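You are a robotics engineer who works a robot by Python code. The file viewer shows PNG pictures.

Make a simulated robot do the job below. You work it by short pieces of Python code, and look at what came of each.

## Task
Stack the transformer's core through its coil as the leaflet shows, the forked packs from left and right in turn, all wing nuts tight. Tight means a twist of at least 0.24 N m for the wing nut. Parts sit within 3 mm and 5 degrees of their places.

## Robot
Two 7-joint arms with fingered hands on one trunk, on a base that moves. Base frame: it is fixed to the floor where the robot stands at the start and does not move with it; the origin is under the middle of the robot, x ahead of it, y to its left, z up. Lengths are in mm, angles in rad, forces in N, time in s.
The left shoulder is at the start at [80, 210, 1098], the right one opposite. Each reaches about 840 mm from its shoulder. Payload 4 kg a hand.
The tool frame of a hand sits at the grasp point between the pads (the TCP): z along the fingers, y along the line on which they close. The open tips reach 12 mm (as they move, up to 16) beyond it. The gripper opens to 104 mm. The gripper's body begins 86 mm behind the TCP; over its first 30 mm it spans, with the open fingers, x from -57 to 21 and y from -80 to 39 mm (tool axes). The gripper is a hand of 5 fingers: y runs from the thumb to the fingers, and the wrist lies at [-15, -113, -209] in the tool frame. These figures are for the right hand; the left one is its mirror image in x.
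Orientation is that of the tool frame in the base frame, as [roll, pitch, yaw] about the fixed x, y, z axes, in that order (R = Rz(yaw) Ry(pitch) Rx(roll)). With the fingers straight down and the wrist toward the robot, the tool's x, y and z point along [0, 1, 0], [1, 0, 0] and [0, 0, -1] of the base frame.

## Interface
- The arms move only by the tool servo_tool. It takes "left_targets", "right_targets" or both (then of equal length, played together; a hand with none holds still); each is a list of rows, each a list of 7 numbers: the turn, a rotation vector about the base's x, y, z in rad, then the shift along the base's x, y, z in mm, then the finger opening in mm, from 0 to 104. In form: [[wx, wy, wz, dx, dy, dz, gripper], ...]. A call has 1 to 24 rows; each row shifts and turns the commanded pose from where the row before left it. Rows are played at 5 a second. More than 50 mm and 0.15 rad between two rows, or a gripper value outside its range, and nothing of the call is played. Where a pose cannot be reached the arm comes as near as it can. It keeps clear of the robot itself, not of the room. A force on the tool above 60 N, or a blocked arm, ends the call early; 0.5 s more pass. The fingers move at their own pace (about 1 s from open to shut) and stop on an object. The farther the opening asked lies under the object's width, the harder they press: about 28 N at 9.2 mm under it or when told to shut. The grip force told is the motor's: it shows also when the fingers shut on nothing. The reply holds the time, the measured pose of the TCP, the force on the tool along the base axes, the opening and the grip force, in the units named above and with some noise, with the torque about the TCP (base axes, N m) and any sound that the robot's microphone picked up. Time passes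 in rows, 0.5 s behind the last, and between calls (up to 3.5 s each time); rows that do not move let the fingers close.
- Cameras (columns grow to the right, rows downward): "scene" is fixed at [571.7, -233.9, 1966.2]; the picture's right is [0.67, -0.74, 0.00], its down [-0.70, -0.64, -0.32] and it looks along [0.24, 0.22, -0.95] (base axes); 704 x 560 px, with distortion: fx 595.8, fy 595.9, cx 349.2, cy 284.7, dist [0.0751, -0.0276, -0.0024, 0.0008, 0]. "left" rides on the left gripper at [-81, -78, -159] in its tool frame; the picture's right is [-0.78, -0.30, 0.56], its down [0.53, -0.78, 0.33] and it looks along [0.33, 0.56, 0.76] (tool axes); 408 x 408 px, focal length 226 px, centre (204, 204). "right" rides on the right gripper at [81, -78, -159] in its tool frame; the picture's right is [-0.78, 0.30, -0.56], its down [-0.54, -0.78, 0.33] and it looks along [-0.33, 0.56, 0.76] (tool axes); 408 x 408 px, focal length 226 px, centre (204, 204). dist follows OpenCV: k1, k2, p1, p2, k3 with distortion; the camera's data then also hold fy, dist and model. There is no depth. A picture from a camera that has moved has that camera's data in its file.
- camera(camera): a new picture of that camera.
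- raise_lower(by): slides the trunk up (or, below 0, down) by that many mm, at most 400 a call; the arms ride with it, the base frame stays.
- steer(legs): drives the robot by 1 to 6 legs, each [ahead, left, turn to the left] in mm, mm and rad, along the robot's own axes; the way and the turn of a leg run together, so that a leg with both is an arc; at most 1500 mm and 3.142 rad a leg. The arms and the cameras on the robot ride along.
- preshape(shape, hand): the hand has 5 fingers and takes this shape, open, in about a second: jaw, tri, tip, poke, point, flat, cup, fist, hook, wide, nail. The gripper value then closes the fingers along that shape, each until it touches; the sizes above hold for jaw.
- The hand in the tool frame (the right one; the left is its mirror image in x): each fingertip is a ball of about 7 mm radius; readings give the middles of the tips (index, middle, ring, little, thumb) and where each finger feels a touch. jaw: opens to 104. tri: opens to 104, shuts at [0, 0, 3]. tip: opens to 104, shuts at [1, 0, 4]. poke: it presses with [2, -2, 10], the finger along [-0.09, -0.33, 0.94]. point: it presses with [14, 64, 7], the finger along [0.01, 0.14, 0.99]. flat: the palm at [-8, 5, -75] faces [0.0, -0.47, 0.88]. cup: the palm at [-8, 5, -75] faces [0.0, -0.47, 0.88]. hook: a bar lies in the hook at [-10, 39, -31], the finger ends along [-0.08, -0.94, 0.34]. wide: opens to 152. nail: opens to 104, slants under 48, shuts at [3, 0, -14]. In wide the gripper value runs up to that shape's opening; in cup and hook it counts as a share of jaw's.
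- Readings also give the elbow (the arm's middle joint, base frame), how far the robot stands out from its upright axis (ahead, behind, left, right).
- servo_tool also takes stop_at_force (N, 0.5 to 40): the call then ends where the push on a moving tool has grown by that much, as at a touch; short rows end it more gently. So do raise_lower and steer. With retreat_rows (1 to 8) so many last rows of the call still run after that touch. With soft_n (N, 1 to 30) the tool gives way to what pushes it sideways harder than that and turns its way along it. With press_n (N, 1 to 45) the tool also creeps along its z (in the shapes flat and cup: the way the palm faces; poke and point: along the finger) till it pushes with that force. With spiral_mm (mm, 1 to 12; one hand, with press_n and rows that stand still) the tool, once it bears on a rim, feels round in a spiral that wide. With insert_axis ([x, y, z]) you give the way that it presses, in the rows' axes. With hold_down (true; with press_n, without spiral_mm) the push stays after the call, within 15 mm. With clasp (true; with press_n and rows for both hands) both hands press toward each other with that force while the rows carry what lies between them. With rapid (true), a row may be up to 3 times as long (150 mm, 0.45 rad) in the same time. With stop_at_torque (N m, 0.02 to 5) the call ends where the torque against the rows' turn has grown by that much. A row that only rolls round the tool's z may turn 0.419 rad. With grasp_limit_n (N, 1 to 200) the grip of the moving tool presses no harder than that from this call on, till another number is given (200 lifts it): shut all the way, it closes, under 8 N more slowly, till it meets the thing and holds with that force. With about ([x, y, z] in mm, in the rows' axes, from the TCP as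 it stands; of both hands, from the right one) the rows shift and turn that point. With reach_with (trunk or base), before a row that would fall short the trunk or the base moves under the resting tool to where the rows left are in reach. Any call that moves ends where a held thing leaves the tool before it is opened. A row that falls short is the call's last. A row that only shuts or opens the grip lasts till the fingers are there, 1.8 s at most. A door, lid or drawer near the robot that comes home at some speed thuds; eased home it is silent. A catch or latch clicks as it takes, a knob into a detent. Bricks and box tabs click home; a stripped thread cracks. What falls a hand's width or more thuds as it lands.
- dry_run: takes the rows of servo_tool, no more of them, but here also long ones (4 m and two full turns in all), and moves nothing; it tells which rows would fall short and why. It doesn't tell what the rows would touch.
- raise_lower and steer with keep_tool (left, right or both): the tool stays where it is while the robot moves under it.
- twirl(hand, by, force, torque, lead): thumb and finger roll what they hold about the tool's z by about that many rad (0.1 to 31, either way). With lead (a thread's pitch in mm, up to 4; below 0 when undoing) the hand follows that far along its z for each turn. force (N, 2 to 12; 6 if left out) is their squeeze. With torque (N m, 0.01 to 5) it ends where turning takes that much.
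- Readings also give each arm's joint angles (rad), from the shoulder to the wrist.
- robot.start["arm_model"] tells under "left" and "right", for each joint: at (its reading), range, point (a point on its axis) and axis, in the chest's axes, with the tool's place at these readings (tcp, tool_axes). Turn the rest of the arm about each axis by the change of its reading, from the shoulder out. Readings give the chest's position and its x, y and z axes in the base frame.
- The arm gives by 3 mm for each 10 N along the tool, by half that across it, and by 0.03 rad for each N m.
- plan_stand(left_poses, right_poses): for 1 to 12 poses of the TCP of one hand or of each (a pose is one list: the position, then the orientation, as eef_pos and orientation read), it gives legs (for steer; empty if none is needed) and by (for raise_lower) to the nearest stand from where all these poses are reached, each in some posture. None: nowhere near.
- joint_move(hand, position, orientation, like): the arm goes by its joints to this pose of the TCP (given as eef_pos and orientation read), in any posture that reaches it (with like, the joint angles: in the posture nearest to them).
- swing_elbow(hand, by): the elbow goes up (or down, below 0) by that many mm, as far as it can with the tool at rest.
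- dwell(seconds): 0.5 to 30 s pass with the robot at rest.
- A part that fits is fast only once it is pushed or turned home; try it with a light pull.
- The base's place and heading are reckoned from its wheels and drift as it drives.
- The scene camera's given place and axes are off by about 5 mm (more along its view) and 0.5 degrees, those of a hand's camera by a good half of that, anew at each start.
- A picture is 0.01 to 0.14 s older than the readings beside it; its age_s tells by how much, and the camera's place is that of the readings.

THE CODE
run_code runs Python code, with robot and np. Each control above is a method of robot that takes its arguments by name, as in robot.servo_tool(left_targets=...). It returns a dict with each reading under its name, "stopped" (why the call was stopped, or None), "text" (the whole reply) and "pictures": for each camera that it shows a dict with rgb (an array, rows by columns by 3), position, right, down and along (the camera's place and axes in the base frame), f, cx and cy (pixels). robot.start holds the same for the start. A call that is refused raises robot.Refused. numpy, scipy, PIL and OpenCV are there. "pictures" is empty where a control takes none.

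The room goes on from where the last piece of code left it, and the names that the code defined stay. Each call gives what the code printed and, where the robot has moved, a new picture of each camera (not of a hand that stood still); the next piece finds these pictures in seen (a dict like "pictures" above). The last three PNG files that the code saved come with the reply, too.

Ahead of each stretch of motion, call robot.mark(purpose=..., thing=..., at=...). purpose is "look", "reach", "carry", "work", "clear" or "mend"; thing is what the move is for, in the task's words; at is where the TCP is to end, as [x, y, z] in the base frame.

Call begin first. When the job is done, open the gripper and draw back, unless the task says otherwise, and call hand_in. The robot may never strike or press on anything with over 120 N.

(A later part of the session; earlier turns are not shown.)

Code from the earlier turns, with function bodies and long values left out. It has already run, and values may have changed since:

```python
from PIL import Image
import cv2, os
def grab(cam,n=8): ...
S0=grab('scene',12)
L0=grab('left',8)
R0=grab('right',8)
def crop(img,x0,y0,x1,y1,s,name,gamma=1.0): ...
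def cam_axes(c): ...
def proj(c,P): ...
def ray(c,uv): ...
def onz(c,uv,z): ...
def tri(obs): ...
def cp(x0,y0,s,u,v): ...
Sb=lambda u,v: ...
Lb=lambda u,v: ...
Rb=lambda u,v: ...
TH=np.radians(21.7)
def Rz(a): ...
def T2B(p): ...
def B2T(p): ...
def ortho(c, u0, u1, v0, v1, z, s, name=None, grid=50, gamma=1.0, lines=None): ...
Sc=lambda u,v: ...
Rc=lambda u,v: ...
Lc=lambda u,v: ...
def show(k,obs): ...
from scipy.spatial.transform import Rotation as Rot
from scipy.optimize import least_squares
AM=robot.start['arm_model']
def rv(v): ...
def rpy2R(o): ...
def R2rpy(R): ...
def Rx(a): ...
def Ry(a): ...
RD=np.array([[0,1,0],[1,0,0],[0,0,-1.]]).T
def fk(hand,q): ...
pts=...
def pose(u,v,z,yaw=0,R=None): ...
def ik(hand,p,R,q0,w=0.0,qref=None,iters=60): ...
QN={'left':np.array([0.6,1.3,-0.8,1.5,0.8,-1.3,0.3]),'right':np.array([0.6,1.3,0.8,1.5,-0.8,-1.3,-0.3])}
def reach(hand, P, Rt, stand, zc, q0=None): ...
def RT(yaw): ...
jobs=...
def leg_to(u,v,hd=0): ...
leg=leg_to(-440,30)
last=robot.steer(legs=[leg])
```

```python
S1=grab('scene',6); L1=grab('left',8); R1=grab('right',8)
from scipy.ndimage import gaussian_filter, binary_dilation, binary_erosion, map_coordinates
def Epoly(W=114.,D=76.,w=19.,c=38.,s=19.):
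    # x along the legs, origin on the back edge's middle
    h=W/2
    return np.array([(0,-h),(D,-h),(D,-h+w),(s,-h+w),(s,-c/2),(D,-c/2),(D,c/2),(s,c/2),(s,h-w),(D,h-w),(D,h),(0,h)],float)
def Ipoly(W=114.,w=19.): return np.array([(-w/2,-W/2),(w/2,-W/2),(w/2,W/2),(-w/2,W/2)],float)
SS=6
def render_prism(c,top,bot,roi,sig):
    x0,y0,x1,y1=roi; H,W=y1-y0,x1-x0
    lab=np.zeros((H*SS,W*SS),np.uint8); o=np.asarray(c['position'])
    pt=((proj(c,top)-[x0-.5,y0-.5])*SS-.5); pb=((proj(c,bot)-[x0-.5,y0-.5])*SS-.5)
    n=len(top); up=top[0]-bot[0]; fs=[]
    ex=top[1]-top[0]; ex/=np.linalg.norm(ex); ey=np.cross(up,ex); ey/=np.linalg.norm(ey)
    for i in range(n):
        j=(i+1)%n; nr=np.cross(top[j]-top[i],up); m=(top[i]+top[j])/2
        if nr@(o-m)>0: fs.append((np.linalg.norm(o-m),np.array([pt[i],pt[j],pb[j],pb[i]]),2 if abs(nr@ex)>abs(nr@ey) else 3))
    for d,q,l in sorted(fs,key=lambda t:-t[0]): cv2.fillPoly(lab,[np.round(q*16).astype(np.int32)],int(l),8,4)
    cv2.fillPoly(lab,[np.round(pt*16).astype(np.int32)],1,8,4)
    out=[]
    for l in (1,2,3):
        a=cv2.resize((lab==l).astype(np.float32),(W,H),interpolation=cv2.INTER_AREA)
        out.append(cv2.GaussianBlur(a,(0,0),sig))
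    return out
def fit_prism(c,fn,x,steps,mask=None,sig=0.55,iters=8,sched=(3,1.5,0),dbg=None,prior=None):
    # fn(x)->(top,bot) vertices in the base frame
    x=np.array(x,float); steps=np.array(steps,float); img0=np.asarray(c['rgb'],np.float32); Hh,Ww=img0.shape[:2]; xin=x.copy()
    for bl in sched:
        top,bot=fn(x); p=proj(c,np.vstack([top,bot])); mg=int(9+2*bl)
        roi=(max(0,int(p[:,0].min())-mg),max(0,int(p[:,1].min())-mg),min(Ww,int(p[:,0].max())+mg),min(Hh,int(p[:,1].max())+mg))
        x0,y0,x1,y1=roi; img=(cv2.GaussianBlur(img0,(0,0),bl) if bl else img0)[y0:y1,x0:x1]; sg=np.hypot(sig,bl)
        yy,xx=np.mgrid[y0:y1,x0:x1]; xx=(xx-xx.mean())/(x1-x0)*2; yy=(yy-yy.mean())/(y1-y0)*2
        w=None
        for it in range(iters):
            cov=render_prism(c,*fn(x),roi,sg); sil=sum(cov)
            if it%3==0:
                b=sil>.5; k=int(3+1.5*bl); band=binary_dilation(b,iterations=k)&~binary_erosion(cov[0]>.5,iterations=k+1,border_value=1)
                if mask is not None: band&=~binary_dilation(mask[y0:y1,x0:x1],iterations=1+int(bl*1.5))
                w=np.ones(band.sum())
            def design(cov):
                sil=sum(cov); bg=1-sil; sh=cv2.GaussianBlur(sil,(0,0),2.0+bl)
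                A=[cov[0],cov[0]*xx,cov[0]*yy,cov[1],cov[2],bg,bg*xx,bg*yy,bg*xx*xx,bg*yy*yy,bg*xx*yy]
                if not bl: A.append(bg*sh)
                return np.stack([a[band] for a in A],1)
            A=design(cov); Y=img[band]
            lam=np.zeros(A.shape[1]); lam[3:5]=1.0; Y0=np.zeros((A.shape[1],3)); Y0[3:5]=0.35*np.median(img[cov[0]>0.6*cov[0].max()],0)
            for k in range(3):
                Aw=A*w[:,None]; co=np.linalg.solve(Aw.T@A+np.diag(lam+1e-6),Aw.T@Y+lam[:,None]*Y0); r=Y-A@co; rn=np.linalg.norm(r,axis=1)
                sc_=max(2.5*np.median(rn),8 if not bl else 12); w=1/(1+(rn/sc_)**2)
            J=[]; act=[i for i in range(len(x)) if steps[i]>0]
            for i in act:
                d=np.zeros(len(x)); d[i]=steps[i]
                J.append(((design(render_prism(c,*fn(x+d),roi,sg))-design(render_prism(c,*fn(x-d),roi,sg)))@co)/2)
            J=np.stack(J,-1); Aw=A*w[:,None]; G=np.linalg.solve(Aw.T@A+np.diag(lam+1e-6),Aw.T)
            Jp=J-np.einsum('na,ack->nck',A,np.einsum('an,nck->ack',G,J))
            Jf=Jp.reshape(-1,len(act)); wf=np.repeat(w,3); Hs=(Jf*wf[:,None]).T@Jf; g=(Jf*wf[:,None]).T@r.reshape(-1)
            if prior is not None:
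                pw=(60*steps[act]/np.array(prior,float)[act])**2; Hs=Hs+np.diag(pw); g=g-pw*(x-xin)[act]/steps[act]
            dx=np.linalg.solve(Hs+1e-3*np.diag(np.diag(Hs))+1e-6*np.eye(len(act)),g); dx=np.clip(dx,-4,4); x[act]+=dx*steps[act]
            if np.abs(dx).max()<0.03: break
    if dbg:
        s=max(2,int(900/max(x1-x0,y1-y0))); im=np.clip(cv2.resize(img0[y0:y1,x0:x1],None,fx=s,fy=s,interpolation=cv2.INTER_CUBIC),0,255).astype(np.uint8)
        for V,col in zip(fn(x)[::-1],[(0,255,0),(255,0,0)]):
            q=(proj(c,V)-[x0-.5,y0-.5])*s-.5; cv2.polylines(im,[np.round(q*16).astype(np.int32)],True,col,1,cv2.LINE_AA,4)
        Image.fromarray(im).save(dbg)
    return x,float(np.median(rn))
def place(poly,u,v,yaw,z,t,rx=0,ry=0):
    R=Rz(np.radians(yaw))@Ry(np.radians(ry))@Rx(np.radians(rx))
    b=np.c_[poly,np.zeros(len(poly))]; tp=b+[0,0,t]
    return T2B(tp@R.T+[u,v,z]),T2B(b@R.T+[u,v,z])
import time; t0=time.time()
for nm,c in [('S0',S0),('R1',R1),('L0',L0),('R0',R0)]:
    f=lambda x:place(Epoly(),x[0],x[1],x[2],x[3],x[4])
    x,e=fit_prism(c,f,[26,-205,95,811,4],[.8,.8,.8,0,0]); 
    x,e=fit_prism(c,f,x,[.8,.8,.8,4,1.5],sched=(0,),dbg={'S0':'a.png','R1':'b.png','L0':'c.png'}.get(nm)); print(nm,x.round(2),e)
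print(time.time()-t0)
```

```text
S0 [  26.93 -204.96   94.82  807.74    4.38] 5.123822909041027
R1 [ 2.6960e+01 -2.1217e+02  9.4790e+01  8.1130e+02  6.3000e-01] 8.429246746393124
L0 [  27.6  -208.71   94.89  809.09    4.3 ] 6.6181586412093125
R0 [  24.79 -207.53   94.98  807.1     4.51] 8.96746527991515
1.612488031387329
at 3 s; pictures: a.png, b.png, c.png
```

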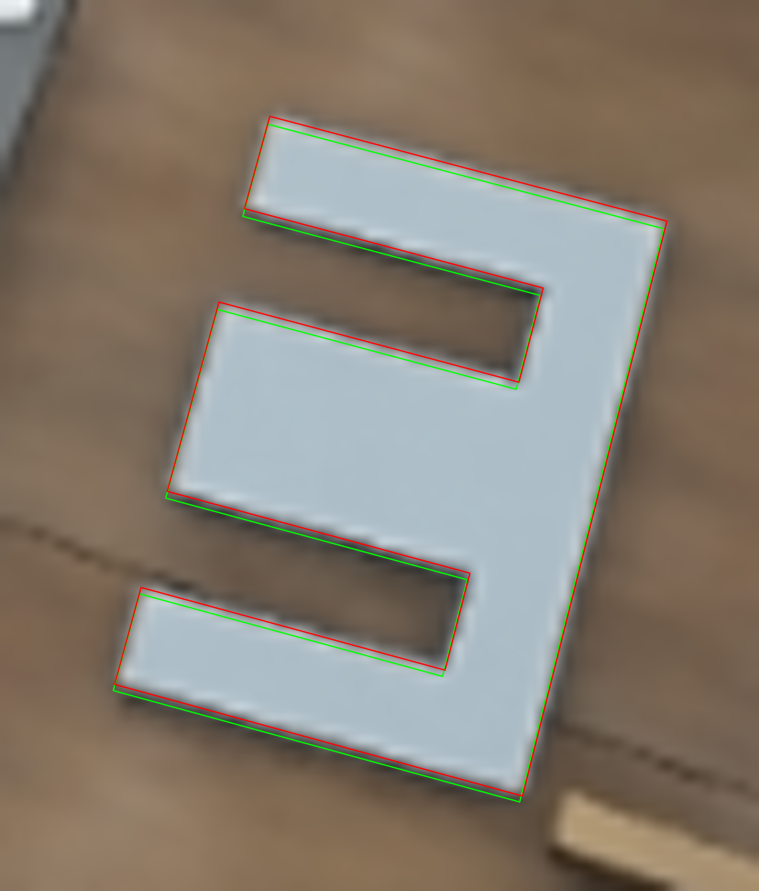

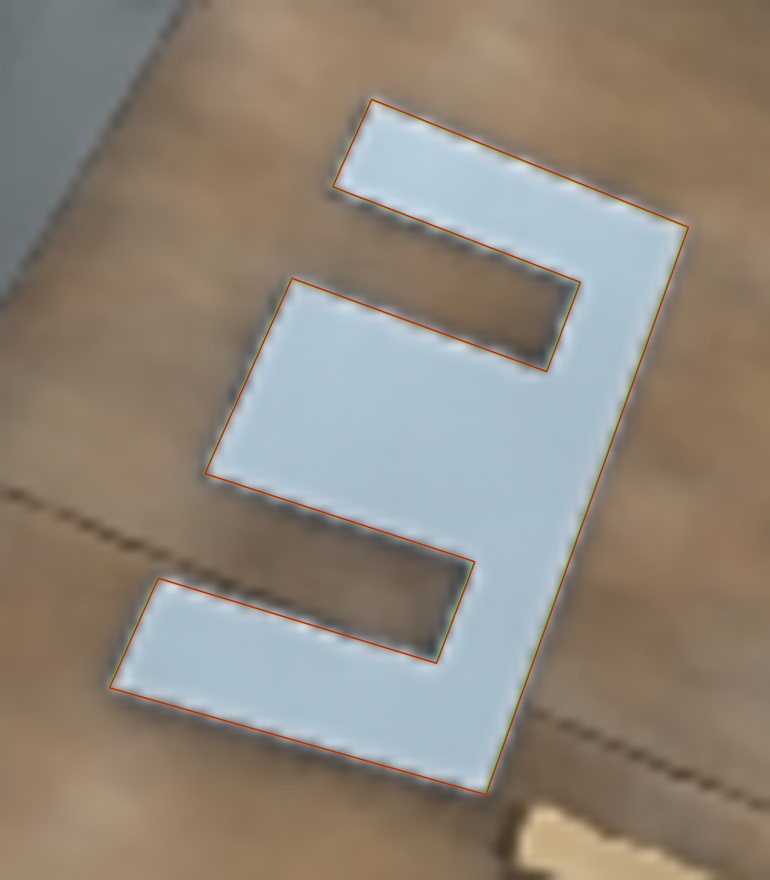

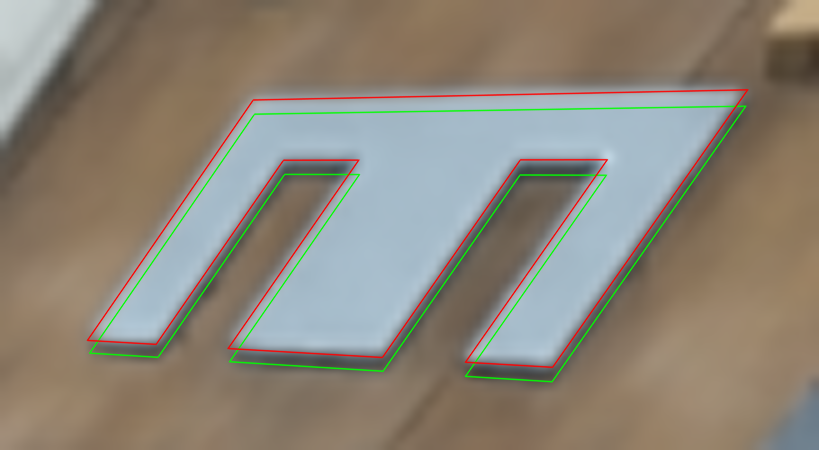

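```python
OBJ={'Ea':[360.5,417.5,-82],'Eb':[331,204,77],'Ec':[171.5,391,13.7],'Ee':[-44,122.5,96.5],'Ef':[26,-205,95],'Eg':[21,-378,13.3],
'I1':[57,174,6],'I2':[-95,305,1],'I3':[385,30,-3.5],'I4':[190,-32,94],'I6':[26,-510,106]}
def opoly(n): return Epoly() if n[0]=='E' else Ipoly()
VIEWS={'S0':(S0,'scene',None,list(OBJ)),'L0':(L0,'left',0,['Eb','Ee','Ef','I1','I2','I4']),'R0':(R0,'right',0,['Ef','Eg','I4']),
'L1':(L1,'left',1,['Ea','Eb','Ec','I3']),'R1':(R1,'right',1,['Eb','Ef','I3','I4','I6'])}
MEAS={}
for vn,(c,cam,st,names) in VIEWS.items():
    for n in names:
        f=lambda x:place(opoly(n),x[0],x[1],x[2],x[3],4.4)
        x0=OBJ[n]+[809.5]
        if vn in('L1','R1'): x0[1]-=5
        x,e=fit_prism(c,f,x0,[.8,.8,.8,0],sched=(2,1,0))
        x,e=fit_prism(c,f,x,[.8,.8,.8,4],sched=(0,),prior=[50,50,50,3]) if n[0]=='E' else (x,e)
        MEAS[vn,n]=proj(c,f(x)[0]); print(vn,n,x.round(1),round(e,1))
ortho(R1,-110,110,-110,110,830,5,'a.png',grid=10*5)
ortho(S0,-110,110,-110,110,830,5,'b.png',grid=10*5)
```

```text
S0 Ea [360.1 417.9 -81.7 809.4] 4.6
S0 Eb [331.3 204.4  76.4 808.2] 4.7
S0 Ec [170.  391.7  13.7 809.4] 4.9
S0 Ee [-43.9 122.3  96.3 809. ] 5.8
S0 Ef [  26.6 -205.    94.8  808.9] 5.1
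S0 Eg [  20.8 -378.6   13.2  807.6] 5.0
S0 I1 [ 57.  174.7   6.2 809.5] 4.5
S0 I2 [-94.7 305.    1.6 809.5] 4.0
S0 I3 [385.8  30.8  -4.  809.5] 3.4
S0 I4 [190.4 -32.1  94.5 809.5] 3.8
S0 I6 [  26.4 -510.7  106.2  809.5] 5.9
L0 Eb [327.8 197.9  76.3 810.4] 5.6
L0 Ee [-42.  117.9  96.3 808.5] 7.4
L0 Ef [  28.2 -209.4   95.1  808.4] 6.8
L0 I1 [ 57.3 170.2   6.3 809.5] 4.5
L0 I2 [-93.2 300.6   1.4 809.5] 4.5
L0 I4 [190.9 -36.3  94.4 809.5] 4.5
R0 Ef [  26.3 -208.1   95.2  805.8] 9.1
R0 Eg [  19.5 -380.1   13.5  808. ] 7.2
R0 I4 [185.1 -34.5  94.6 809.5] 6.5
L1 Ea [362.8 410.  -82.  809.6] 5.1
L1 Eb [332.9 197.5  76.1 809. ] 5.8
L1 Ec [174.6 385.9  13.4 807.3] 5.5
L1 I3 [386.3  25.3  -4.1 809.5] 3.2
R1 Eb [329.4 196.2  76.5 805.9] 7.0
R1 Ef [  27.  -212.2   94.8  807.3] 7.9
R1 I3 [382.4  23.6  -3.6 809.5] 4.8
R1 I4 [189.8 -38.8  94.4 809.5] 4.9
R1 I6 [  27.7 -517.5  106.1  809.5] 6.5
at 3 s; pictures: a.png, b.png
```

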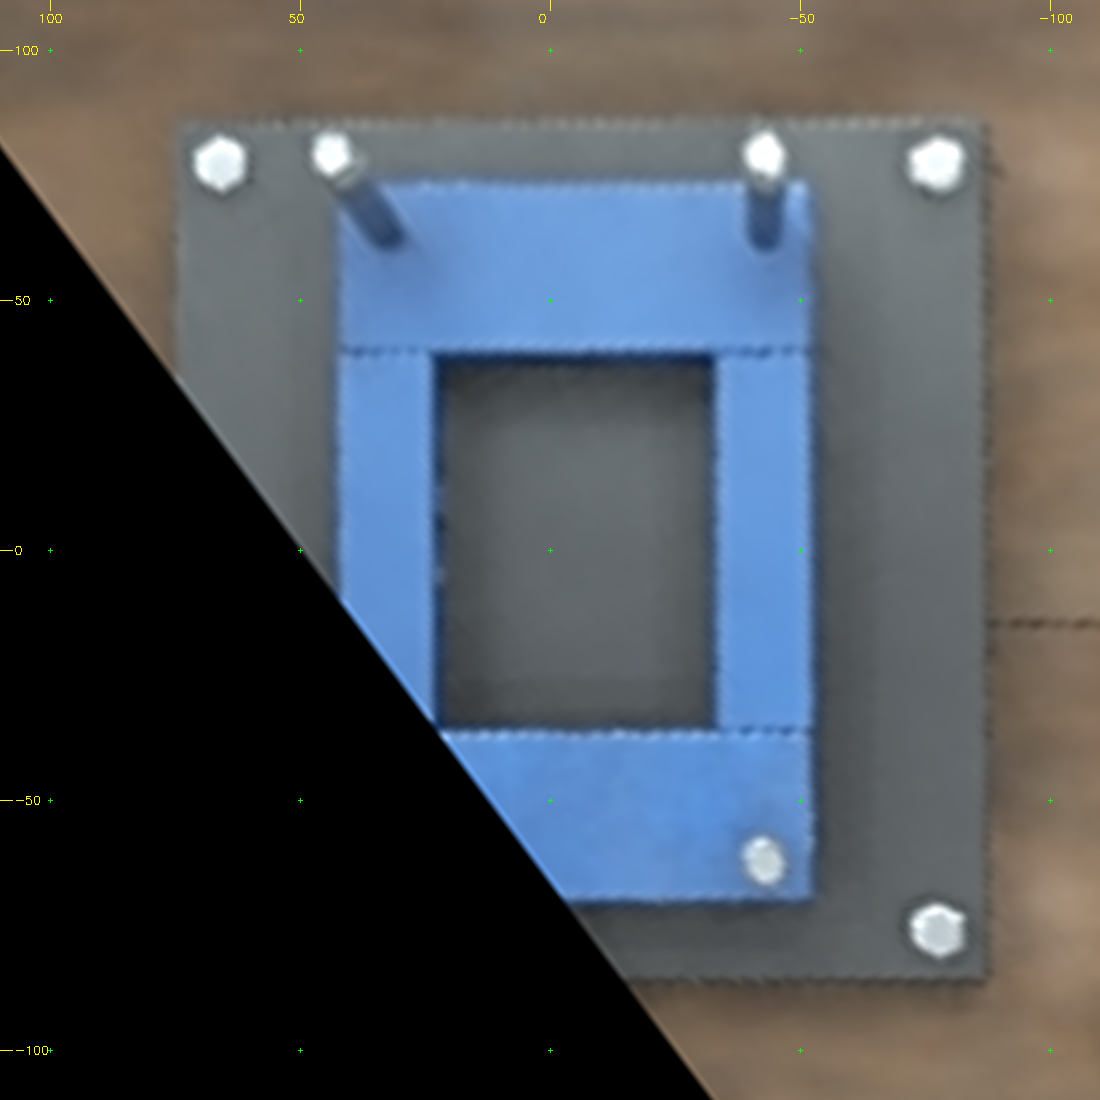

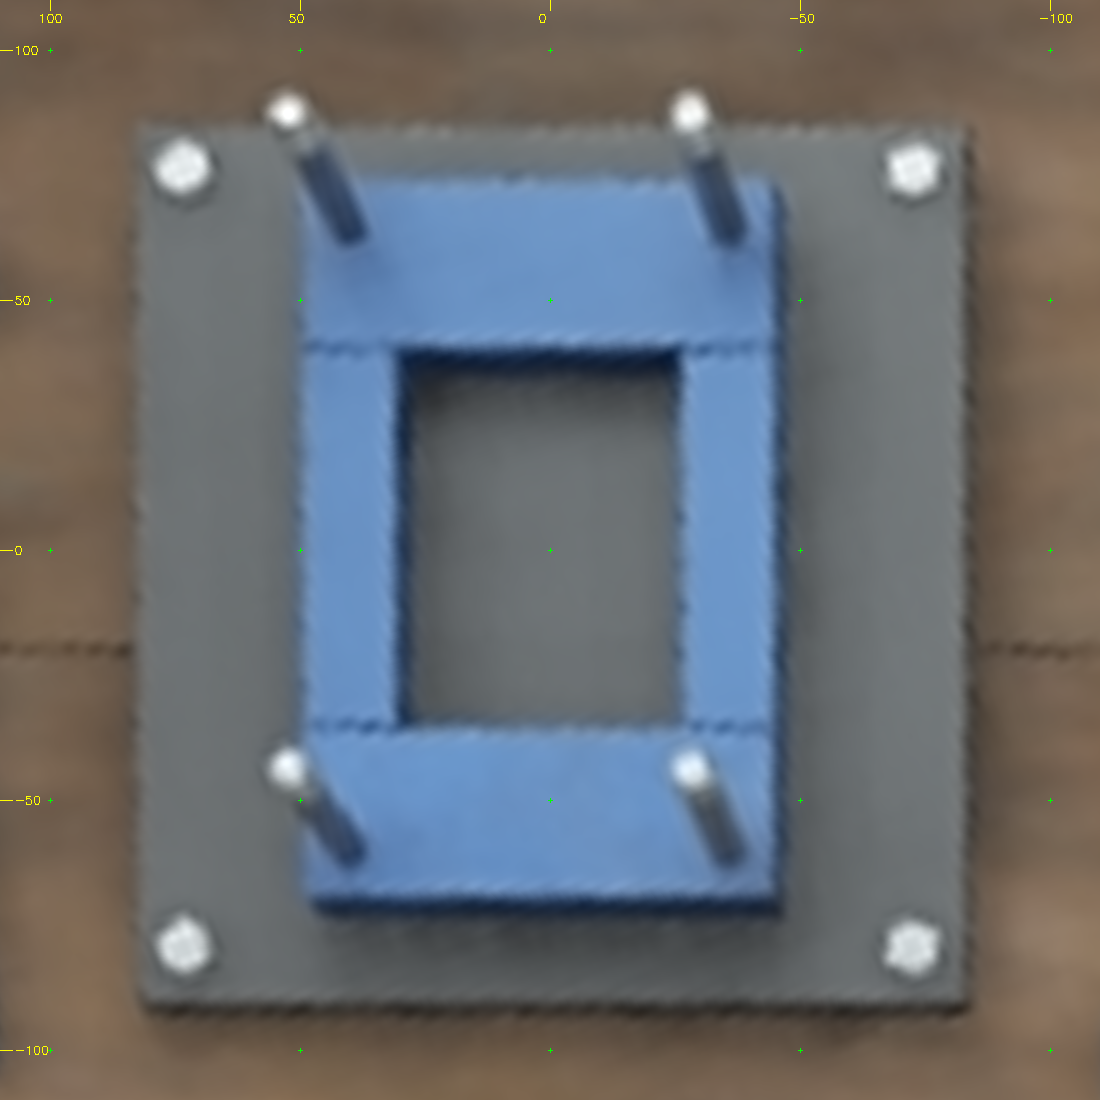

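```python
CAL={'scene':np.zeros(6),'left':np.zeros(6),'right':np.zeros(6)}
STAND={0:np.array([830.3,57.8,21.7]),1:np.array([832.3,52.8,21.7])}; cur=1
def toT(c,cam,st,cal=None,stand=None,extra=None):
    k=CAL[cam] if cal is None else cal; s=STAND[st] if stand is None else stand
    R=cam_axes(c); p=np.asarray(c['position'],float)+R.T@k[:3]; R=rv(np.radians(k[3:]))@R
    Z=Rz(np.radians(s[2])); R=R@Z; p=Z.T@(p-[s[0],s[1],0])
    if extra is not None: p=p+extra[:3]; R=R@rv(np.radians(extra[3:])).T
    q=dict(c); q['position']=p; q['right'],q['down'],q['along']=R; return q
def T2B(p): s=STAND[cur]; return np.array([s[0],s[1],0])+np.asarray(p,float)@Rz(np.radians(s[2])).T
def B2T(p): s=STAND[cur]; return (np.asarray(p,float)-[s[0],s[1],0])@Rz(np.radians(s[2]))
def RB(R): return Rz(np.radians(STAND[cur][2]))@R
def place(poly,u,v,yaw,z,t,rx=0,ry=0):
    R=Rz(np.radians(yaw))@Ry(np.radians(ry))@Rx(np.radians(rx))
    b=np.c_[poly,np.zeros(len(poly))]; tp=b+[0,0,t]
    return tp@R.T+[u,v,z],b@R.T+[u,v,z]
def ortho(c,u0,u1,v0,v1,z,s,name=None,grid=50,gamma=1.0,lines=None):
    H=int((u1-u0)*s);W=int((v1-v0)*s)
    U,V=np.meshgrid(u1-(np.arange(H)+.5)/s,v1-(np.arange(W)+.5)/s,indexing='ij')
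    P=np.stack([U,V,np.full_like(U,z)],-1); px=proj(c,P).astype(np.float32)
    px[((P-np.asarray(c['position']))@np.asarray(c['along']))<=1]=-10
    im=cv2.remap(np.asarray(c['rgb'],np.float32),px[...,0],px[...,1],cv2.INTER_CUBIC)
    im=np.clip(255*(np.clip(im,0,255)/255)**gamma,0,255).astype(np.uint8).copy()
    if grid:
        for u in np.arange(np.ceil(u0/grid)*grid,u1,grid):
            y=int((u1-u)*s); cv2.line(im,(0,y),(12,y),(255,255,0),1); cv2.putText(im,str(int(u)),(14,y+4),0,0.4,(255,255,0),1)
            for v in np.arange(np.ceil(v0/grid)*grid,v1,grid): cv2.drawMarker(im,(int((v1-v)*s),y),(0,255,0),cv2.MARKER_CROSS,5,1)
        for v in np.arange(np.ceil(v0/grid)*grid,v1,grid):
            x=int((v1-v)*s); cv2.line(im,(x,0),(x,10),(255,255,0),1); cv2.putText(im,str(int(v)),(x-12,22),0,0.4,(255,255,0),1)
    for ln in lines or []:
        q=np.array([[(v1-p[1])*s-.5,(u1-p[0])*s-.5] for p in ln]); cv2.polylines(im,[np.round(q*16).astype(np.int32)],True,(255,0,0),1,cv2.LINE_AA,4)
    if name: Image.fromarray(im).save(name)
    return im
def overlay(c,lines,name,roi=None,s=None,pts=None,gamma=1.0):
    img=np.asarray(c['rgb'],np.float32)
    if roi is None:
        p=proj(c,np.vstack(lines)); roi=(max(0,int(p[:,0].min())-12),max(0,int(p[:,1].min())-12),min(img.shape[1],int(p[:,0].max())+12),min(img.shape[0],int(p[:,1].max())+12))
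    x0,y0,x1,y1=roi; s=s or max(2,int(1000/max(x1-x0,y1-y0)))
    im=np.clip(cv2.resize(img[y0:y1,x0:x1],None,fx=s,fy=s,interpolation=cv2.INTER_CUBIC),0,255); im=(255*(im/255)**gamma).astype(np.uint8)
    for V in lines:
        q=(proj(c,V)-[x0-.5,y0-.5])*s-.5; cv2.polylines(im,[np.round(q*16).astype(np.int32)],len(V)>2,(255,0,255),1,cv2.LINE_AA,4)
    if pts is not None:
        for p in pts: cv2.circle(im,tuple(np.round(((np.array(p)-[x0-.5,y0-.5])*s-.5)*16).astype(int).tolist()),32,(0,255,0),-1,cv2.LINE_AA,4)
    Image.fromarray(im).save(name); return roi,s
def edge_pts(c,A,B,chan,sign,rng=2.0,mask=None,minG=4,trim=2.5,step=2.0):
    # subpixel edge points along the projected segment; sign>0: chan grows toward the left normal (in the picture) of A->B
    a,b=proj(c,A),proj(c,B); L=np.linalg.norm(b-a)
    if L<2*trim+1: return np.zeros((0,2))
    ts=np.arange(trim,L-trim,step)/L; P=proj(c,np.array(A)+ts[:,None]*(np.array(B)-np.array(A))); d=(b-a)/L; n=np.array([d[1],-d[0]])
    ss=np.arange(-rng-1,rng+1.01,0.1); out=[]; H,W=chan.shape
    for p in P:
        if not(4<p[0]<W-5 and 4<p[1]<H-5): continue
        if mask is not None and mask[int(p[1]+.5),int(p[0]+.5)]: continue
        pr=np.mean([map_coordinates(chan,[p[1]+ss*n[1]+k*d[1],p[0]+ss*n[0]+k*d[0]],order=3,prefilter=False) for k in(-1,0,1)],0)
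        g=np.gradient(pr)*10; g=(np.abs(g) if sign==0 else g*sign)[10:-10]; i=np.argmax(g)
        if 0<i<len(g)-1 and g[i]>minG: out.append(p+n*ss[10:-10][i])
    return np.array(out).reshape(-1,2)
def rect(a,b,z,u=0,v=0): return np.array([(-a,-b,0),(a,-b,0),(a,b,0),(-a,b,0)],float)+[u,v,z]
def segs(P): return [(P[i],P[(i+1)%len(P)]) for i in range(len(P))]
G={'zt':809.,'zb':829.,'hu':71.5,'hv':47.5,'wu':38.,'wv':28.5,'t':4.4,'zs':817.,'su':78.,'sv':73.,'zst':890.,'tu':62.,'tv':38.}
def fixsegs(G): return segs(rect(G['hu'],G['hv'],G['zb']))+segs(rect(G['wu'],G['wv'],G['zb'])[::-1])
def fixpts(G): return np.vstack([rect(G['su'],G['sv'],G['zs']),rect(G['tu'],G['tv'],G['zst'])])
def blob(c,P,r):
    p=proj(c,P); g=np.asarray(c['rgb']).mean(2); H,W=g.shape
    if not(r+2<p[0]<W-r-3 and r+2<p[1]<H-r-3): return None
    yy,xx=np.mgrid[:H,:W]
    for k in range(4):
        m=(xx-p[0])**2+(yy-p[1])**2<r*r; th=(g[m].max()+np.percentile(g[m],25))/2; w=np.clip(g[m]-th,0,25); p=np.array([(w*xx[m]).sum(),(w*yy[m]).sum()])/w.sum()
    return p
EDG={};PTS={}
def meas_fix(vn,rng=2.5,dbg=None,use=range(8),mask=None,screws=range(4)):
    c,cam,st,_=VIEWS[vn]; ct=toT(c,cam,st or 0); ch=np.asarray(c['rgb'],np.float32)[...,2]; allp=[]
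    for i,(A,B) in enumerate(fixsegs(G)):
        if i not in use: continue
        p=edge_pts(ct,A,B,ch,1,rng=rng,mask=mask); EDG[vn,i]=p; allp+=list(p)
    for i in screws:
        P=fixpts(G)[i]; p=blob(ct,P,max(4,7*c['f']/np.linalg.norm(P-ct['position'])+1.5))
        if p is not None: PTS[vn,i]=p; allp.append(p)
    if dbg: overlay(ct,[rect(G['hu'],G['hv'],G['zb']),rect(G['wu'],G['wv'],G['zb']),rect(G['su'],G['sv'],G['zs'])],dbg,pts=allp)
for vn,d in [('S0','a.png'),('L0','b.png'),('R0',None),('R1','c.png')]: meas_fix(vn,dbg=d)
GF=['zt','zb','hu','hv','wu','wv','zs','su','sv']; GP={'zt':20,'zb':20,'hu':3,'hv':1,'wu':1,'wv':1,'zs':20,'su':5,'sv':5}; G0=dict(G)
XV={}; ZT=[]
def bundle(verbose=True):
    global CAL,STAND,G
    keys=[('cal',k) for k in CAL]+[('st',k) for k in STAND]+[('obj',k) for k in OBJ]+[('xv',k) for k in VIEWS]
    src={'cal':CAL,'st':STAND,'obj':OBJ,'xv':XV}
    for k in VIEWS: XV.setdefault(k,np.zeros(6))
    x0=np.concatenate([np.array(src[a][b],float) for a,b in keys]+[[G[k] for k in GF]])
    def unpack(x):
        D={'cal':{},'st':{},'obj':{},'xv':{}}; i=0
        for a,b in keys: n=len(src[a][b]); D[a][b]=x[i:i+n]; i+=n
        g=dict(G); g.update(zip(GF,x[i:])); return D,g
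    def res(x,rep=False):
        D,g=unpack(x); r=[]; C={vn:toT({k:v for k,v in c.items() if k!='rgb'},cam,st or 0,D['cal'][cam],D['st'][st or 0],D['xv'][vn]) for vn,(c,cam,st,_) in VIEWS.items()}; R_={}
        for (vn,n),m in MEAS.items():
            o=D['obj'][n]; e=(proj(C[vn],place(opoly(n),o[0],o[1],o[2],g['zt'],g['t'])[0])-m).ravel(); r.append(e/0.25*np.sqrt(3/len(m))); R_[vn,n]=e
        fs=fixsegs(g); fp=fixpts(g)
        for (vn,i),p in EDG.items():
            if len(p)<3: continue
            a,b=proj(C[vn],np.array(fs[i])); d=(b-a)/np.linalg.norm(b-a); e=(p-a)@np.array([d[1],-d[0]]); r.append(np.arctan(e/0.6)*0.6/0.3*np.sqrt(2/len(p))); R_[vn,'e%d'%i]=np.array([np.median(e)])
        for (vn,i),p in PTS.items(): e=proj(C[vn],fp[i])-p; r.append(e/0.35); R_[vn,'p%d'%i]=e
        for k,v in D['cal'].items(): r.append(v/(np.array([4,4,6,.4,.4,.4]) if k=='scene' else np.array([2,2,3,.25,.25,.25])))
        for k,v in D['xv'].items(): r.append(v/(np.array([.3,.3,.3,.06,.06,.06]) if VIEWS[k][1]!='scene' else np.full(6,.003)))
        for k,v in D['st'].items(): r.append((v-STAND[k])/[30,30,3])
        for k,v in D['obj'].items(): r.append((v-np.array(OBJ[k]))/[30,30,10])
        r.append(np.array([(g[k]-G0[k])/GP[k] for k in GF]))
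        for k,z,s_ in ZT: r.append(np.array([(g[k]-z)/s_]))
        return R_ if rep else np.concatenate(r)
    x=x0.copy()
    for it in range(4):
        r=res(x); J=np.stack([(res(x+1e-3*e)-r)/1e-3 for e in np.eye(len(x))],1); w=1/(1+(r/3)**2) if it else np.ones(len(r))
        Hh=(J*w[:,None]).T@J; x=x-np.linalg.solve(Hh,(J*w[:,None]).T@r)
    sd=np.sqrt(np.diag(np.linalg.inv(Hh))); D,g=unpack(x); SD,gs=unpack(sd)
    for a,b in keys: src[a][b]=D[a][b].copy()
    G.update({k:g[k] for k in GF})
    if verbose:
        for k in CAL: print(k,CAL[k].round(2),'+-',SD['cal'][k].round(2))
        for k in STAND: print('stand',k,STAND[k].round(2),SD['st'][k].round(2))
        print({k:(round(G[k],2),round(gs[k],2)) for k in GF})
        print('bad',{k:round(float(np.sqrt(np.mean(e**2))),2) for k,e in res(x,True).items() if np.sqrt(np.mean(e**2))>0.45})
np.set_printoptions(suppress=True,linewidth=200)
t0=time.time(); bundle(); print(time.time()-t0)
```

```text
scene [ 0.65 -2.81  1.91  0.21 -0.12  0.02] +- [2.47 2.42 2.18 0.11 0.12 0.16]
left [ 1.46  0.39 -1.65  0.15  0.08  0.04] +- [1.57 1.57 1.94 0.14 0.11 0.14]
right [-0.27 -0.89 -0.49  0.04  0.02 -0.3 ] +- [1.57 1.51 1.88 0.11 0.11 0.13]
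stand 0 [832.13  56.95  21.65] [1.77 1.9  0.18]
stand 1 [833.78  56.34  21.45] [1.74 1.58 0.19]
{'zt': (np.float64(807.9), np.float64(1.91)), 'zb': (np.float64(831.84), np.float64(1.91)), 'hu': (np.float64(71.57), np.float64(0.19)), 'hv': (np.float64(46.96), np.float64(0.17)), 'wu': (np.float64(37.79), np.float64(0.17)), 'wv': (np.float64(28.42), np.float64(0.16)), 'zs': (np.float64(818.85), np.float64(1.94)), 'su': (np.float64(78.29), np.float64(0.22)), 'sv': (np.float64(73.38), np.float64(0.21))}
bad {}
1.629370927810669
at 3 s; pictures: a.png, b.png, c.png
```

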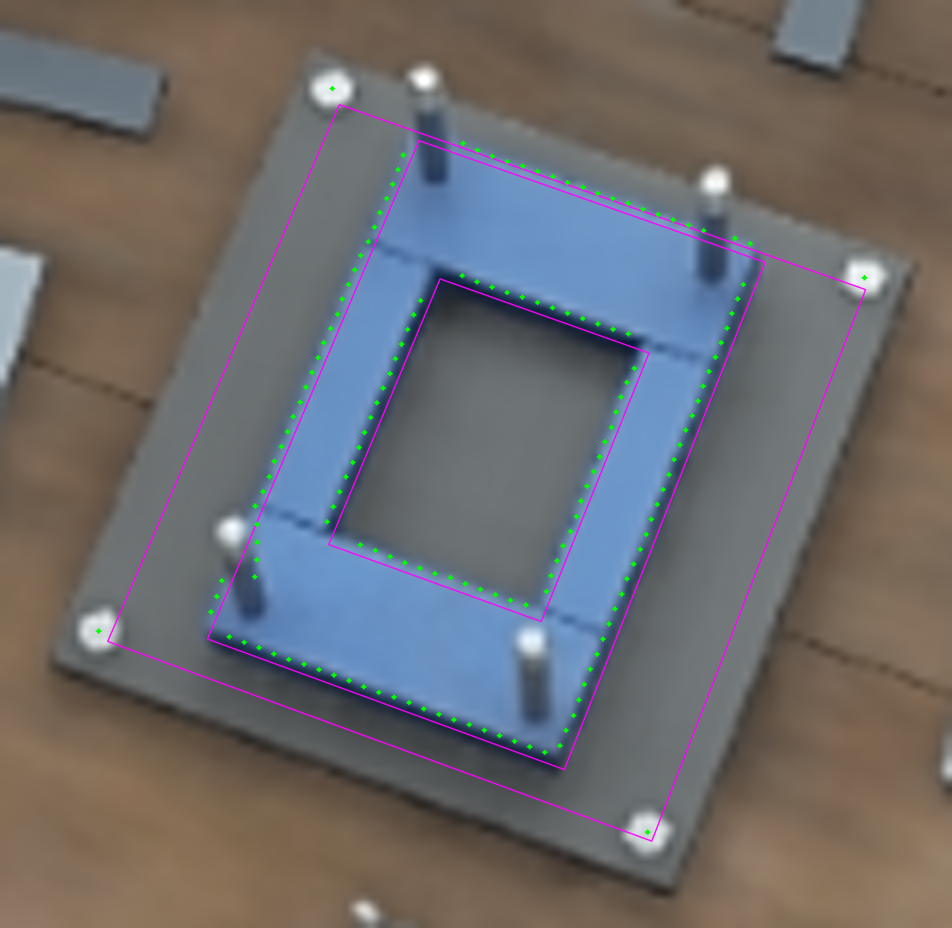

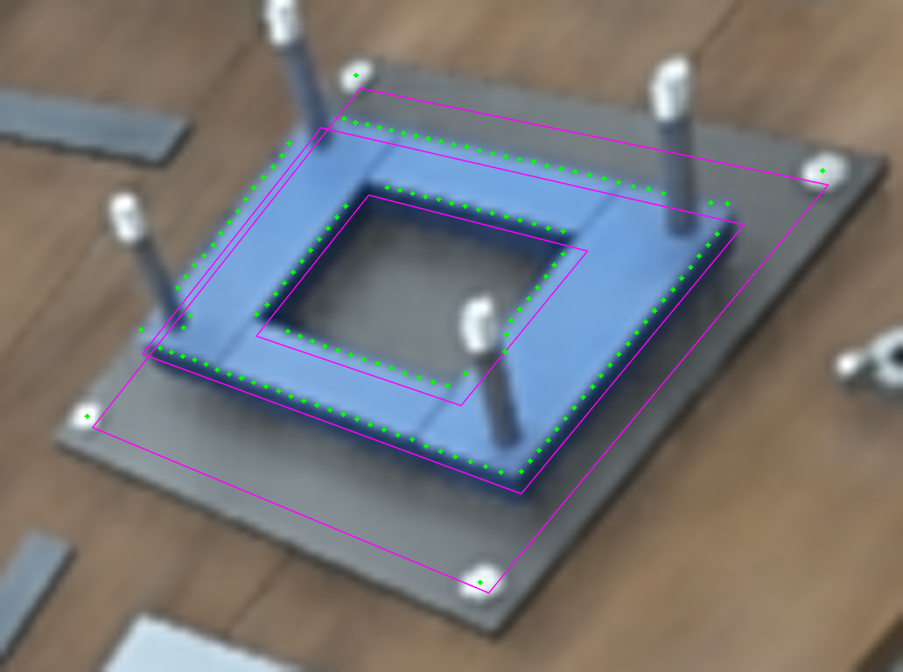

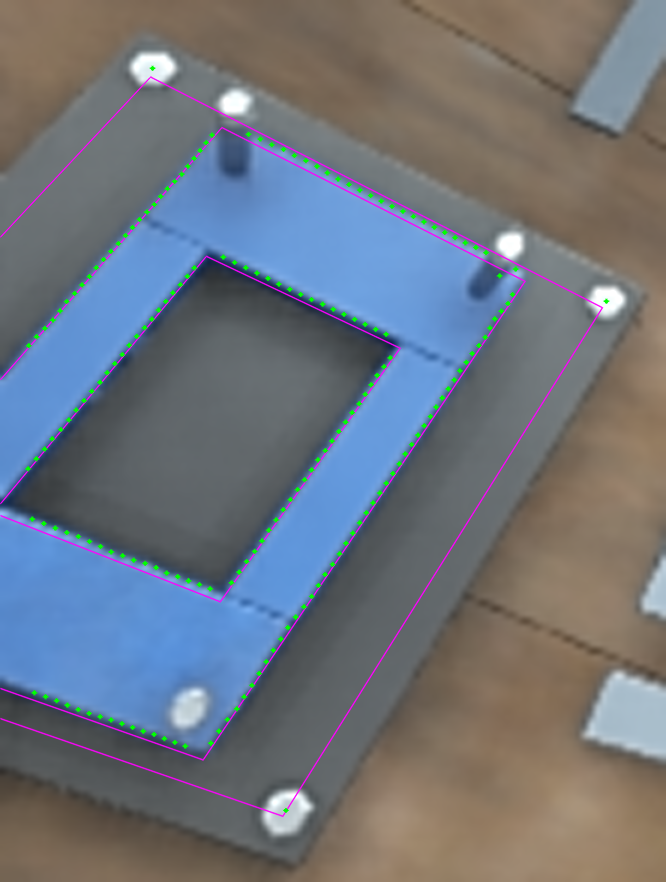

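```python
def VT(vn): c,cam,st,_=VIEWS[vn]; return toT(c,cam,st or 0,extra=XV.get(vn))
for k,(s,l,r) in pts.items():
    if k[:4]=='stud' or k=='nut':
        P,e=tri([(VT('S0'),Sb(*s)),(VT('L0'),Lb(*l)),(VT('R0'),Rb(*r))]); print(k,P.round(1),e)
s_=lambda u,v:cp(250,155,16,u,v); l_=lambda u,v:cp(195,115,16,u,v); r_=lambda u,v:cp(10,0,16,u,v)
# coil corners (a: +1 far, b: +1 left, c: top)
obs=[('S0',s_(190,195),(1,1,1)),('S0',s_(640,190),(1,-1,1)),('S0',s_(185,710),(-1,1,1)),('S0',s_(632,705),(-1,-1,1)),('S0',s_(255,972),(-1,1,0)),('S0',s_(675,975),(-1,-1,0)),
('L0',l_(152,490),(1,1,1)),('L0',l_(520,510),(-1,1,1)),('L0',l_(640,190),(-1,-1,1)),('L0',l_(730,752),(-1,1,0)),('L0',l_(842,462),(-1,-1,0)),('L0',l_(280,205),(1,-1,1)),
('R0',r_(333,695),(-1,1,0)),('R0',r_(768,800),(-1,-1,0)),('R0',r_(808,315),(-1,-1,1)),('R0',r_(315,160),(-1,1,1))]
def coilpt(x,k): return Rz(np.radians(x[2]))@np.array([k[0]*x[3],k[1]*x[4],k[2]*x[5]])+[x[0],x[1],G['zt']]
sol=least_squares(lambda x:np.concatenate([proj(VT(vn),coilpt(x,k))-p for vn,p,k in obs]),[150,170,27,37,27,70]); COIL=sol.x; print(COIL.round(1),sol.fun.round(1))
def boxlines(u,v,yaw,a,b,z0,z1):
    R=Rz(np.radians(yaw)); lo=rect(a,b,0)@R.T+[u,v,z0]; hi=rect(a,b,0)@R.T+[u,v,z1]
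    return [lo,hi]+[np.array([lo[i],hi[i]]) for i in range(4)]
cl=boxlines(*COIL[:5],G['zt'],G['zt']+COIL[5])
overlay(VT('L1'),cl,'a.png'); overlay(VT('R1'),cl,'b.png')
def planeview(c,o,ex,ey,w,h,s,name,gamma=1.0,grid=10):
    X,Y=np.meshgrid((np.arange(int(w*s))+.5)/s-w/2,h/2-(np.arange(int(h*s))+.5)/s)
    px=proj(c,np.array(o)+X[...,None]*np.array(ex)+Y[...,None]*np.array(ey)).astype(np.float32)
    im=cv2.remap(np.asarray(c['rgb'],np.float32),px[...,0],px[...,1],cv2.INTER_CUBIC); im=np.clip(255*(np.clip(im,0,255)/255)**gamma,0,255).astype(np.uint8).copy()
    for a in np.arange(-(w/2//grid)*grid,w/2,grid):
        for b in np.arange(-(h/2//grid)*grid,h/2,grid): cv2.drawMarker(im,(int((a+w/2)*s),int((h/2-b)*s)),(0,255,0) if a or b else (255,255,0),cv2.MARKER_CROSS,6,1)
    if name: Image.fromarray(im).save(name)
    return im
R_=Rz(np.radians(COIL[2]))
Image.fromarray(np.hstack([planeview(VT('L0'),coilpt(COIL,(0,1,0))+[0,0,40],-R_[:,0],[0,0,1],100,100,7,None,0.7),planeview(VT('R1'),coilpt(COIL,(0,-1,0))+[0,0,40],R_[:,0],[0,0,1],100,100,7,None,0.7)])).save('c.png')
```

```text
Traceback (most recent call last):
  File "code13", line 3, in <module>
    for k,(s,l,r) in pts.items():
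                     ^^^^^^^^^
AttributeError: 'numpy.ndarray' object has no attribute 'items'. Did you mean: 'item'?
at 3 s; pictures: none, as the robot has not moved
```

```python
PP={'studNL':[(865,899),(794,460),(410,441)],'studNR':[(995,947),(904,324),(571,507)],'studFL':[(948,702),(591,400),(453,264)],'studFR':[(1076,747),(681,284),(597,337)],'nut':[(938,1085),(1039,483),(498,685)]}
for k,(s,l,r) in PP.items():
    P,e=tri([(VT('S0'),Sb(*s)),(VT('L0'),Lb(*l)),(VT('R0'),Rb(*r))]); print(k,P.round(1),e)
s_=lambda u,v:cp(250,155,16,u,v); l_=lambda u,v:cp(195,115,16,u,v); r_=lambda u,v:cp(10,0,16,u,v)
obs=[('S0',s_(190,195),(1,1,1)),('S0',s_(640,190),(1,-1,1)),('S0',s_(185,710),(-1,1,1)),('S0',s_(632,705),(-1,-1,1)),('S0',s_(255,972),(-1,1,0)),('S0',s_(675,975),(-1,-1,0)),
('L0',l_(152,490),(1,1,1)),('L0',l_(520,510),(-1,1,1)),('L0',l_(640,190),(-1,-1,1)),('L0',l_(730,752),(-1,1,0)),('L0',l_(842,462),(-1,-1,0)),('L0',l_(280,205),(1,-1,1)),
('R0',r_(333,695),(-1,1,0)),('R0',r_(768,800),(-1,-1,0)),('R0',r_(808,315),(-1,-1,1)),('R0',r_(315,160),(-1,1,1))]
def coilpt(x,k): return Rz(np.radians(x[2]))@np.array([k[0]*x[3],k[1]*x[4],k[2]*x[5]])+[x[0],x[1],G['zt']]
sol=least_squares(lambda x:np.concatenate([proj(VT(vn),coilpt(x,k))-p for vn,p,k in obs]),[150,170,27,37,27,70]); COIL=sol.x; print(COIL.round(1),sol.fun.round(1))
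def boxlines(u,v,yaw,a,b,z0,z1):
    R=Rz(np.radians(yaw)); lo=rect(a,b,0)@R.T+[u,v,z0]; hi=rect(a,b,0)@R.T+[u,v,z1]
    return [lo,hi]+[np.array([lo[i],hi[i]]) for i in range(4)]
cl=boxlines(*COIL[:5],G['zt'],G['zt']+COIL[5])
overlay(VT('L1'),cl,'a.png'); overlay(VT('R1'),cl,'b.png')
def planeview(c,o,ex,ey,w,h,s,name,gamma=1.0,grid=10):
    X,Y=np.meshgrid((np.arange(int(w*s))+.5)/s-w/2,h/2-(np.arange(int(h*s))+.5)/s)
    px=proj(c,np.array(o)+X[...,None]*np.array(ex)+Y[...,None]*np.array(ey)).astype(np.float32)
    im=cv2.remap(np.asarray(c['rgb'],np.float32),px[...,0],px[...,1],cv2.INTER_CUBIC); im=np.clip(255*(np.clip(im,0,255)/255)**gamma,0,255).astype(np.uint8).copy()
    for a in np.arange(-(w/2//grid)*grid,w/2,grid):
        for b in np.arange(-(h/2//grid)*grid,h/2,grid): cv2.drawMarker(im,(int((a+w/2)*s),int((h/2-b)*s)),(0,255,0) if a or b else (255,255,0),cv2.MARKER_CROSS,6,1)
    if name: Image.fromarray(im).save(name)
    return im
R_=Rz(np.radians(COIL[2]))
Image.fromarray(np.hstack([planeview(VT('L0'),coilpt(COIL,(0,1,0))+[0,0,40],-R_[:,0],[0,0,1],100,100,7,None,0.7),planeview(VT('R1'),coilpt(COIL,(0,-1,0))+[0,0,40],R_[:,0],[0,0,1],100,100,7,None,0.7)])).save('c.png')
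```

```text
studNL [-62.   37.6 889.7] [array([-0.1, -0.1]), array([-0. ,  0.1]), array([0.2, 0.1])]
studNR [-62.2 -37.7 890.2] [array([-0.2, -0.2]), array([0.1, 0.2]), array([0.3, 0.1])]
studFL [ 61.1  38.  890.7] [array([-0.2, -0.3]), array([ 0.1, -0.2]), array([-0. ,  0.3])]
studFR [ 61.2 -37.7 890.6] [array([-0.3, -0.3]), array([0., 0.]), array([0.3, 0.3])]
nut [-129.7  -28.1  816.5] [array([-0.1,  0.1]), array([-0.2,  0. ]), array([ 0.1, -0. ])]
[146.8 170.2  21.6  36.1  27.8  77.9] [ 0.5  0.2 -0.4  0.3 -0.2  0.2 -0.4  0.2  0.6  0.6  0.4  0.1 -0.2  0.2 -0.9  0.  -0.5 -0.  -0.   0.2 -0.1  0.  -0.6 -0.5 -0.2 -0.3  0.3 -0.3  0.   0.3 -0.1  0.4]
at 3 s; pictures: a.png, b.png, c.png
```

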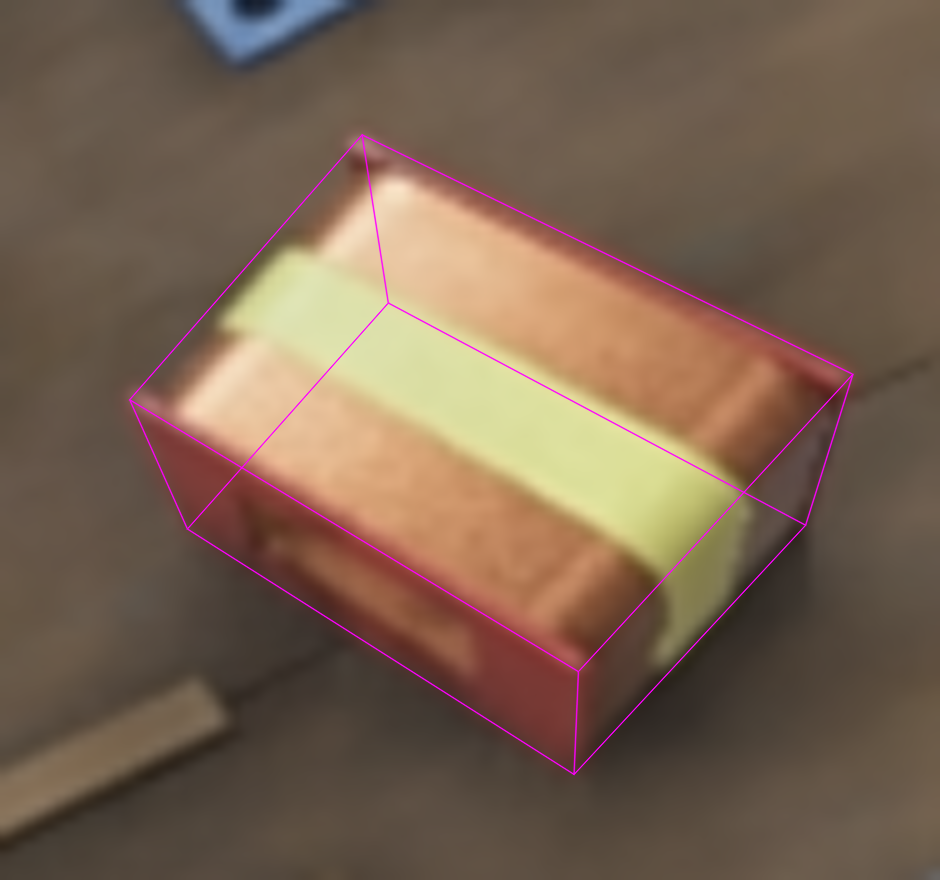

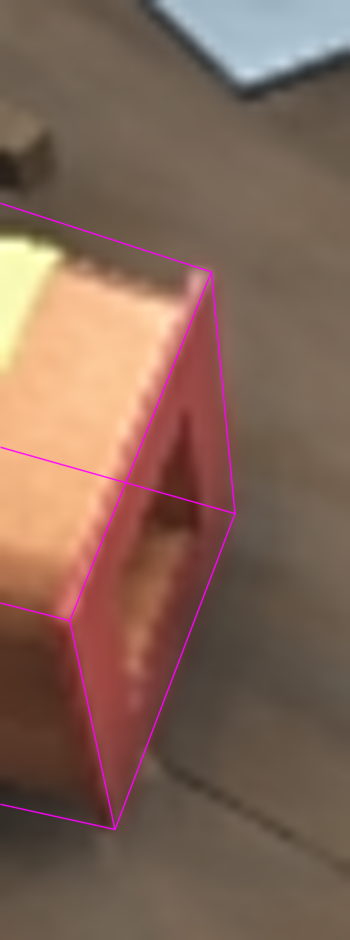

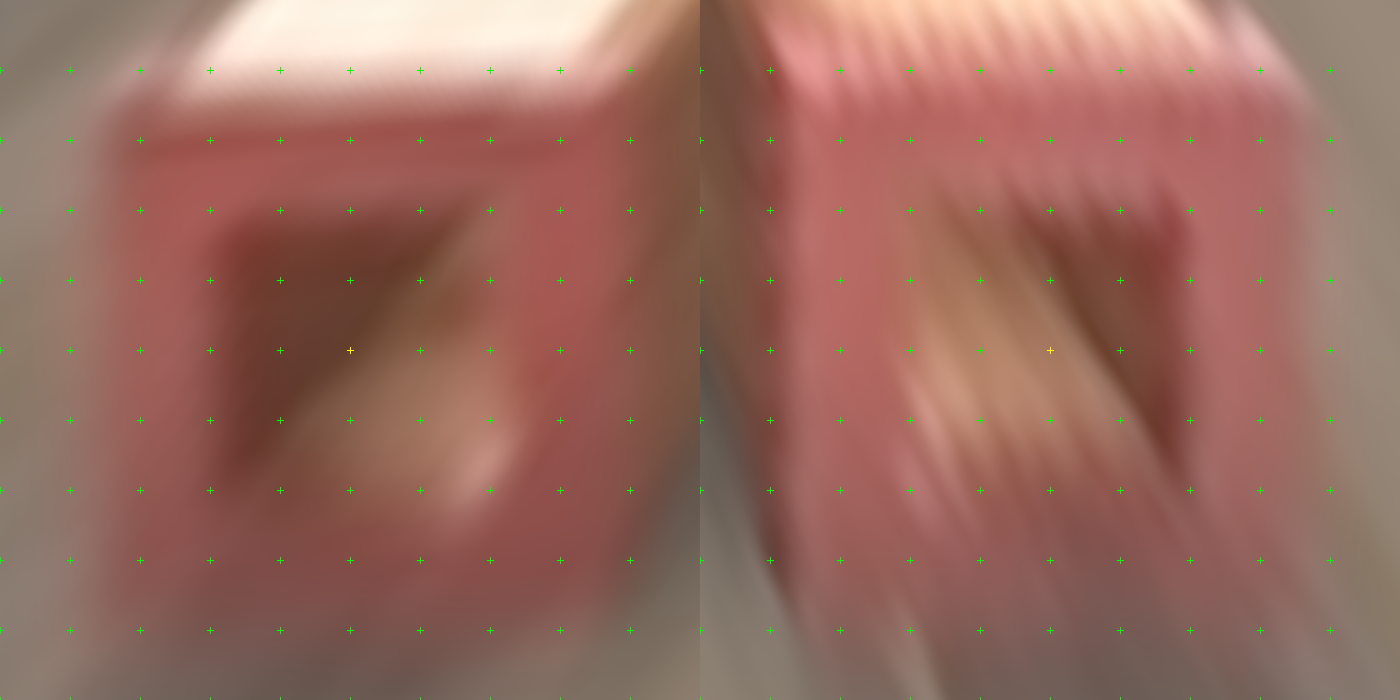

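```python
def rep(r=None,hands=('left','right'),tips=False):
    r=r or last
    for h in hands:
        p=B2T(r[h+'_eef_pos']); R=Rz(-np.radians(STAND[cur][2]))@rpy2R(r[h+'_orientation']); e=np.degrees(Rot.from_matrix(R@RD.T).as_euler('xyz'))
        print(h,'T',p.round(1),'rpy',e.round(1),'F',(Rz(-np.radians(STAND[cur][2]))@r[h+'_ft_force']).round(1),'M',(Rz(-np.radians(STAND[cur][2]))@r[h+'_moment']).round(2),'w',r[h+'_gripper_width'],'gf',r[h+'_gripper_force'],'q',np.round(r[h+'_joint angles'],2),'elb',B2T(r[h+'_elbow']).round(0))
        if tips: print('   tips',r[h+'_fingertips'])
    ex=[l for l in r['text'].split('\n') if not any(l.startswith(k) for k in KN)]
    print('t',r['clock'],'chest z',r['chest position'][2],'stopped:',r['stopped'],ex)
KN=[l.split(':')[0] for l in robot.start['text'].split('\n') if ':' in l]
print(KN)
robot.mark(purpose='reach',thing='coil',at=[float(x) for x in T2B([147,170,865])])
last=robot.raise_lower(by=170,keep_tool='both'); rep()
last=robot.preshape(shape='nail',hand='right'); rep(tips=True)
```

```text
['clock', 'left_eef_pos', 'left_orientation', 'left_ft_force', 'left_moment', 'left_gripper_width', 'left_gripper_force', 'left_shape', 'left_fingertips', 'left_joint angles', 'left_elbow', 'right_eef_pos', 'right_orientation', 'right_ft_force', 'right_moment', 'right_gripper_width', 'right_gripper_force', 'right_shape', 'right_fingertips', 'right_joint angles', 'right_elbow', 'trunk travel left (down, up)', 'robot x, y, heading', 'stands out', 'chest position', 'chest axes']
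left T [ 106.3  320.7 1123.2] rpy [-0.1  0.   0.6] F [-0.1 -0.6  0.6] M [ 0.02  0.   -0.02] w 103.7 gf 0.1 q [ 0.76  1.06 -0.71  1.71  0.7  -1.77  0.31] elb [-186.  432. 1108.]
right T [  32.4 -117.1 1150.3] rpy [-0.2  0.   0.6] F [-0.4 -0.1  0.3] M [ 0.   -0.02  0.01] w 103.7 gf 0.0 q [-0.96  1.3   0.98  2.01 -1.02 -1.78 -0.73] elb [-204.   71. 1174.]
t 6.3 chest z 1271.2 stopped: None []
left T [ 106.   319.8 1125.4] rpy [-0.1  0.   0.6] F [-0.2  1.1  0.4] M [-0.02 -0.   -0.05] w 103.7 gf 0.1 q [ 0.76  1.06 -0.71  1.71  0.7  -1.77  0.31] elb [-186.  432. 1108.]
   tips [[-6.4, 58.8, 2.4], [10.2, 59.0, 4.5], [28.5, 59.0, -0.1], [42.8, 57.4, -19.0], [-0.1, -59.3, 2.4]]
right T [  32.3 -117.2 1151. ] rpy [-0.2  0.1  0.4] F [-0.4  0.1 -0.9] M [ 0.02 -0.01 -0.01] w 97.9 gf 0.1 q [-0.96  1.3   0.98  2.01 -1.02 -1.78 -0.73] elb [-204.   71. 1177.]
   tips [[-0.3, 57.7, 2.3], [-9.2, -3.6, -41.7], [-26.2, -7.9, -48.9], [-36.9, -9.5, -56.2], [-0.7, -59.3, 2.2]]
t 7.2 chest z 1271.2 stopped: None []
at 7 s; pictures: scene, right
```

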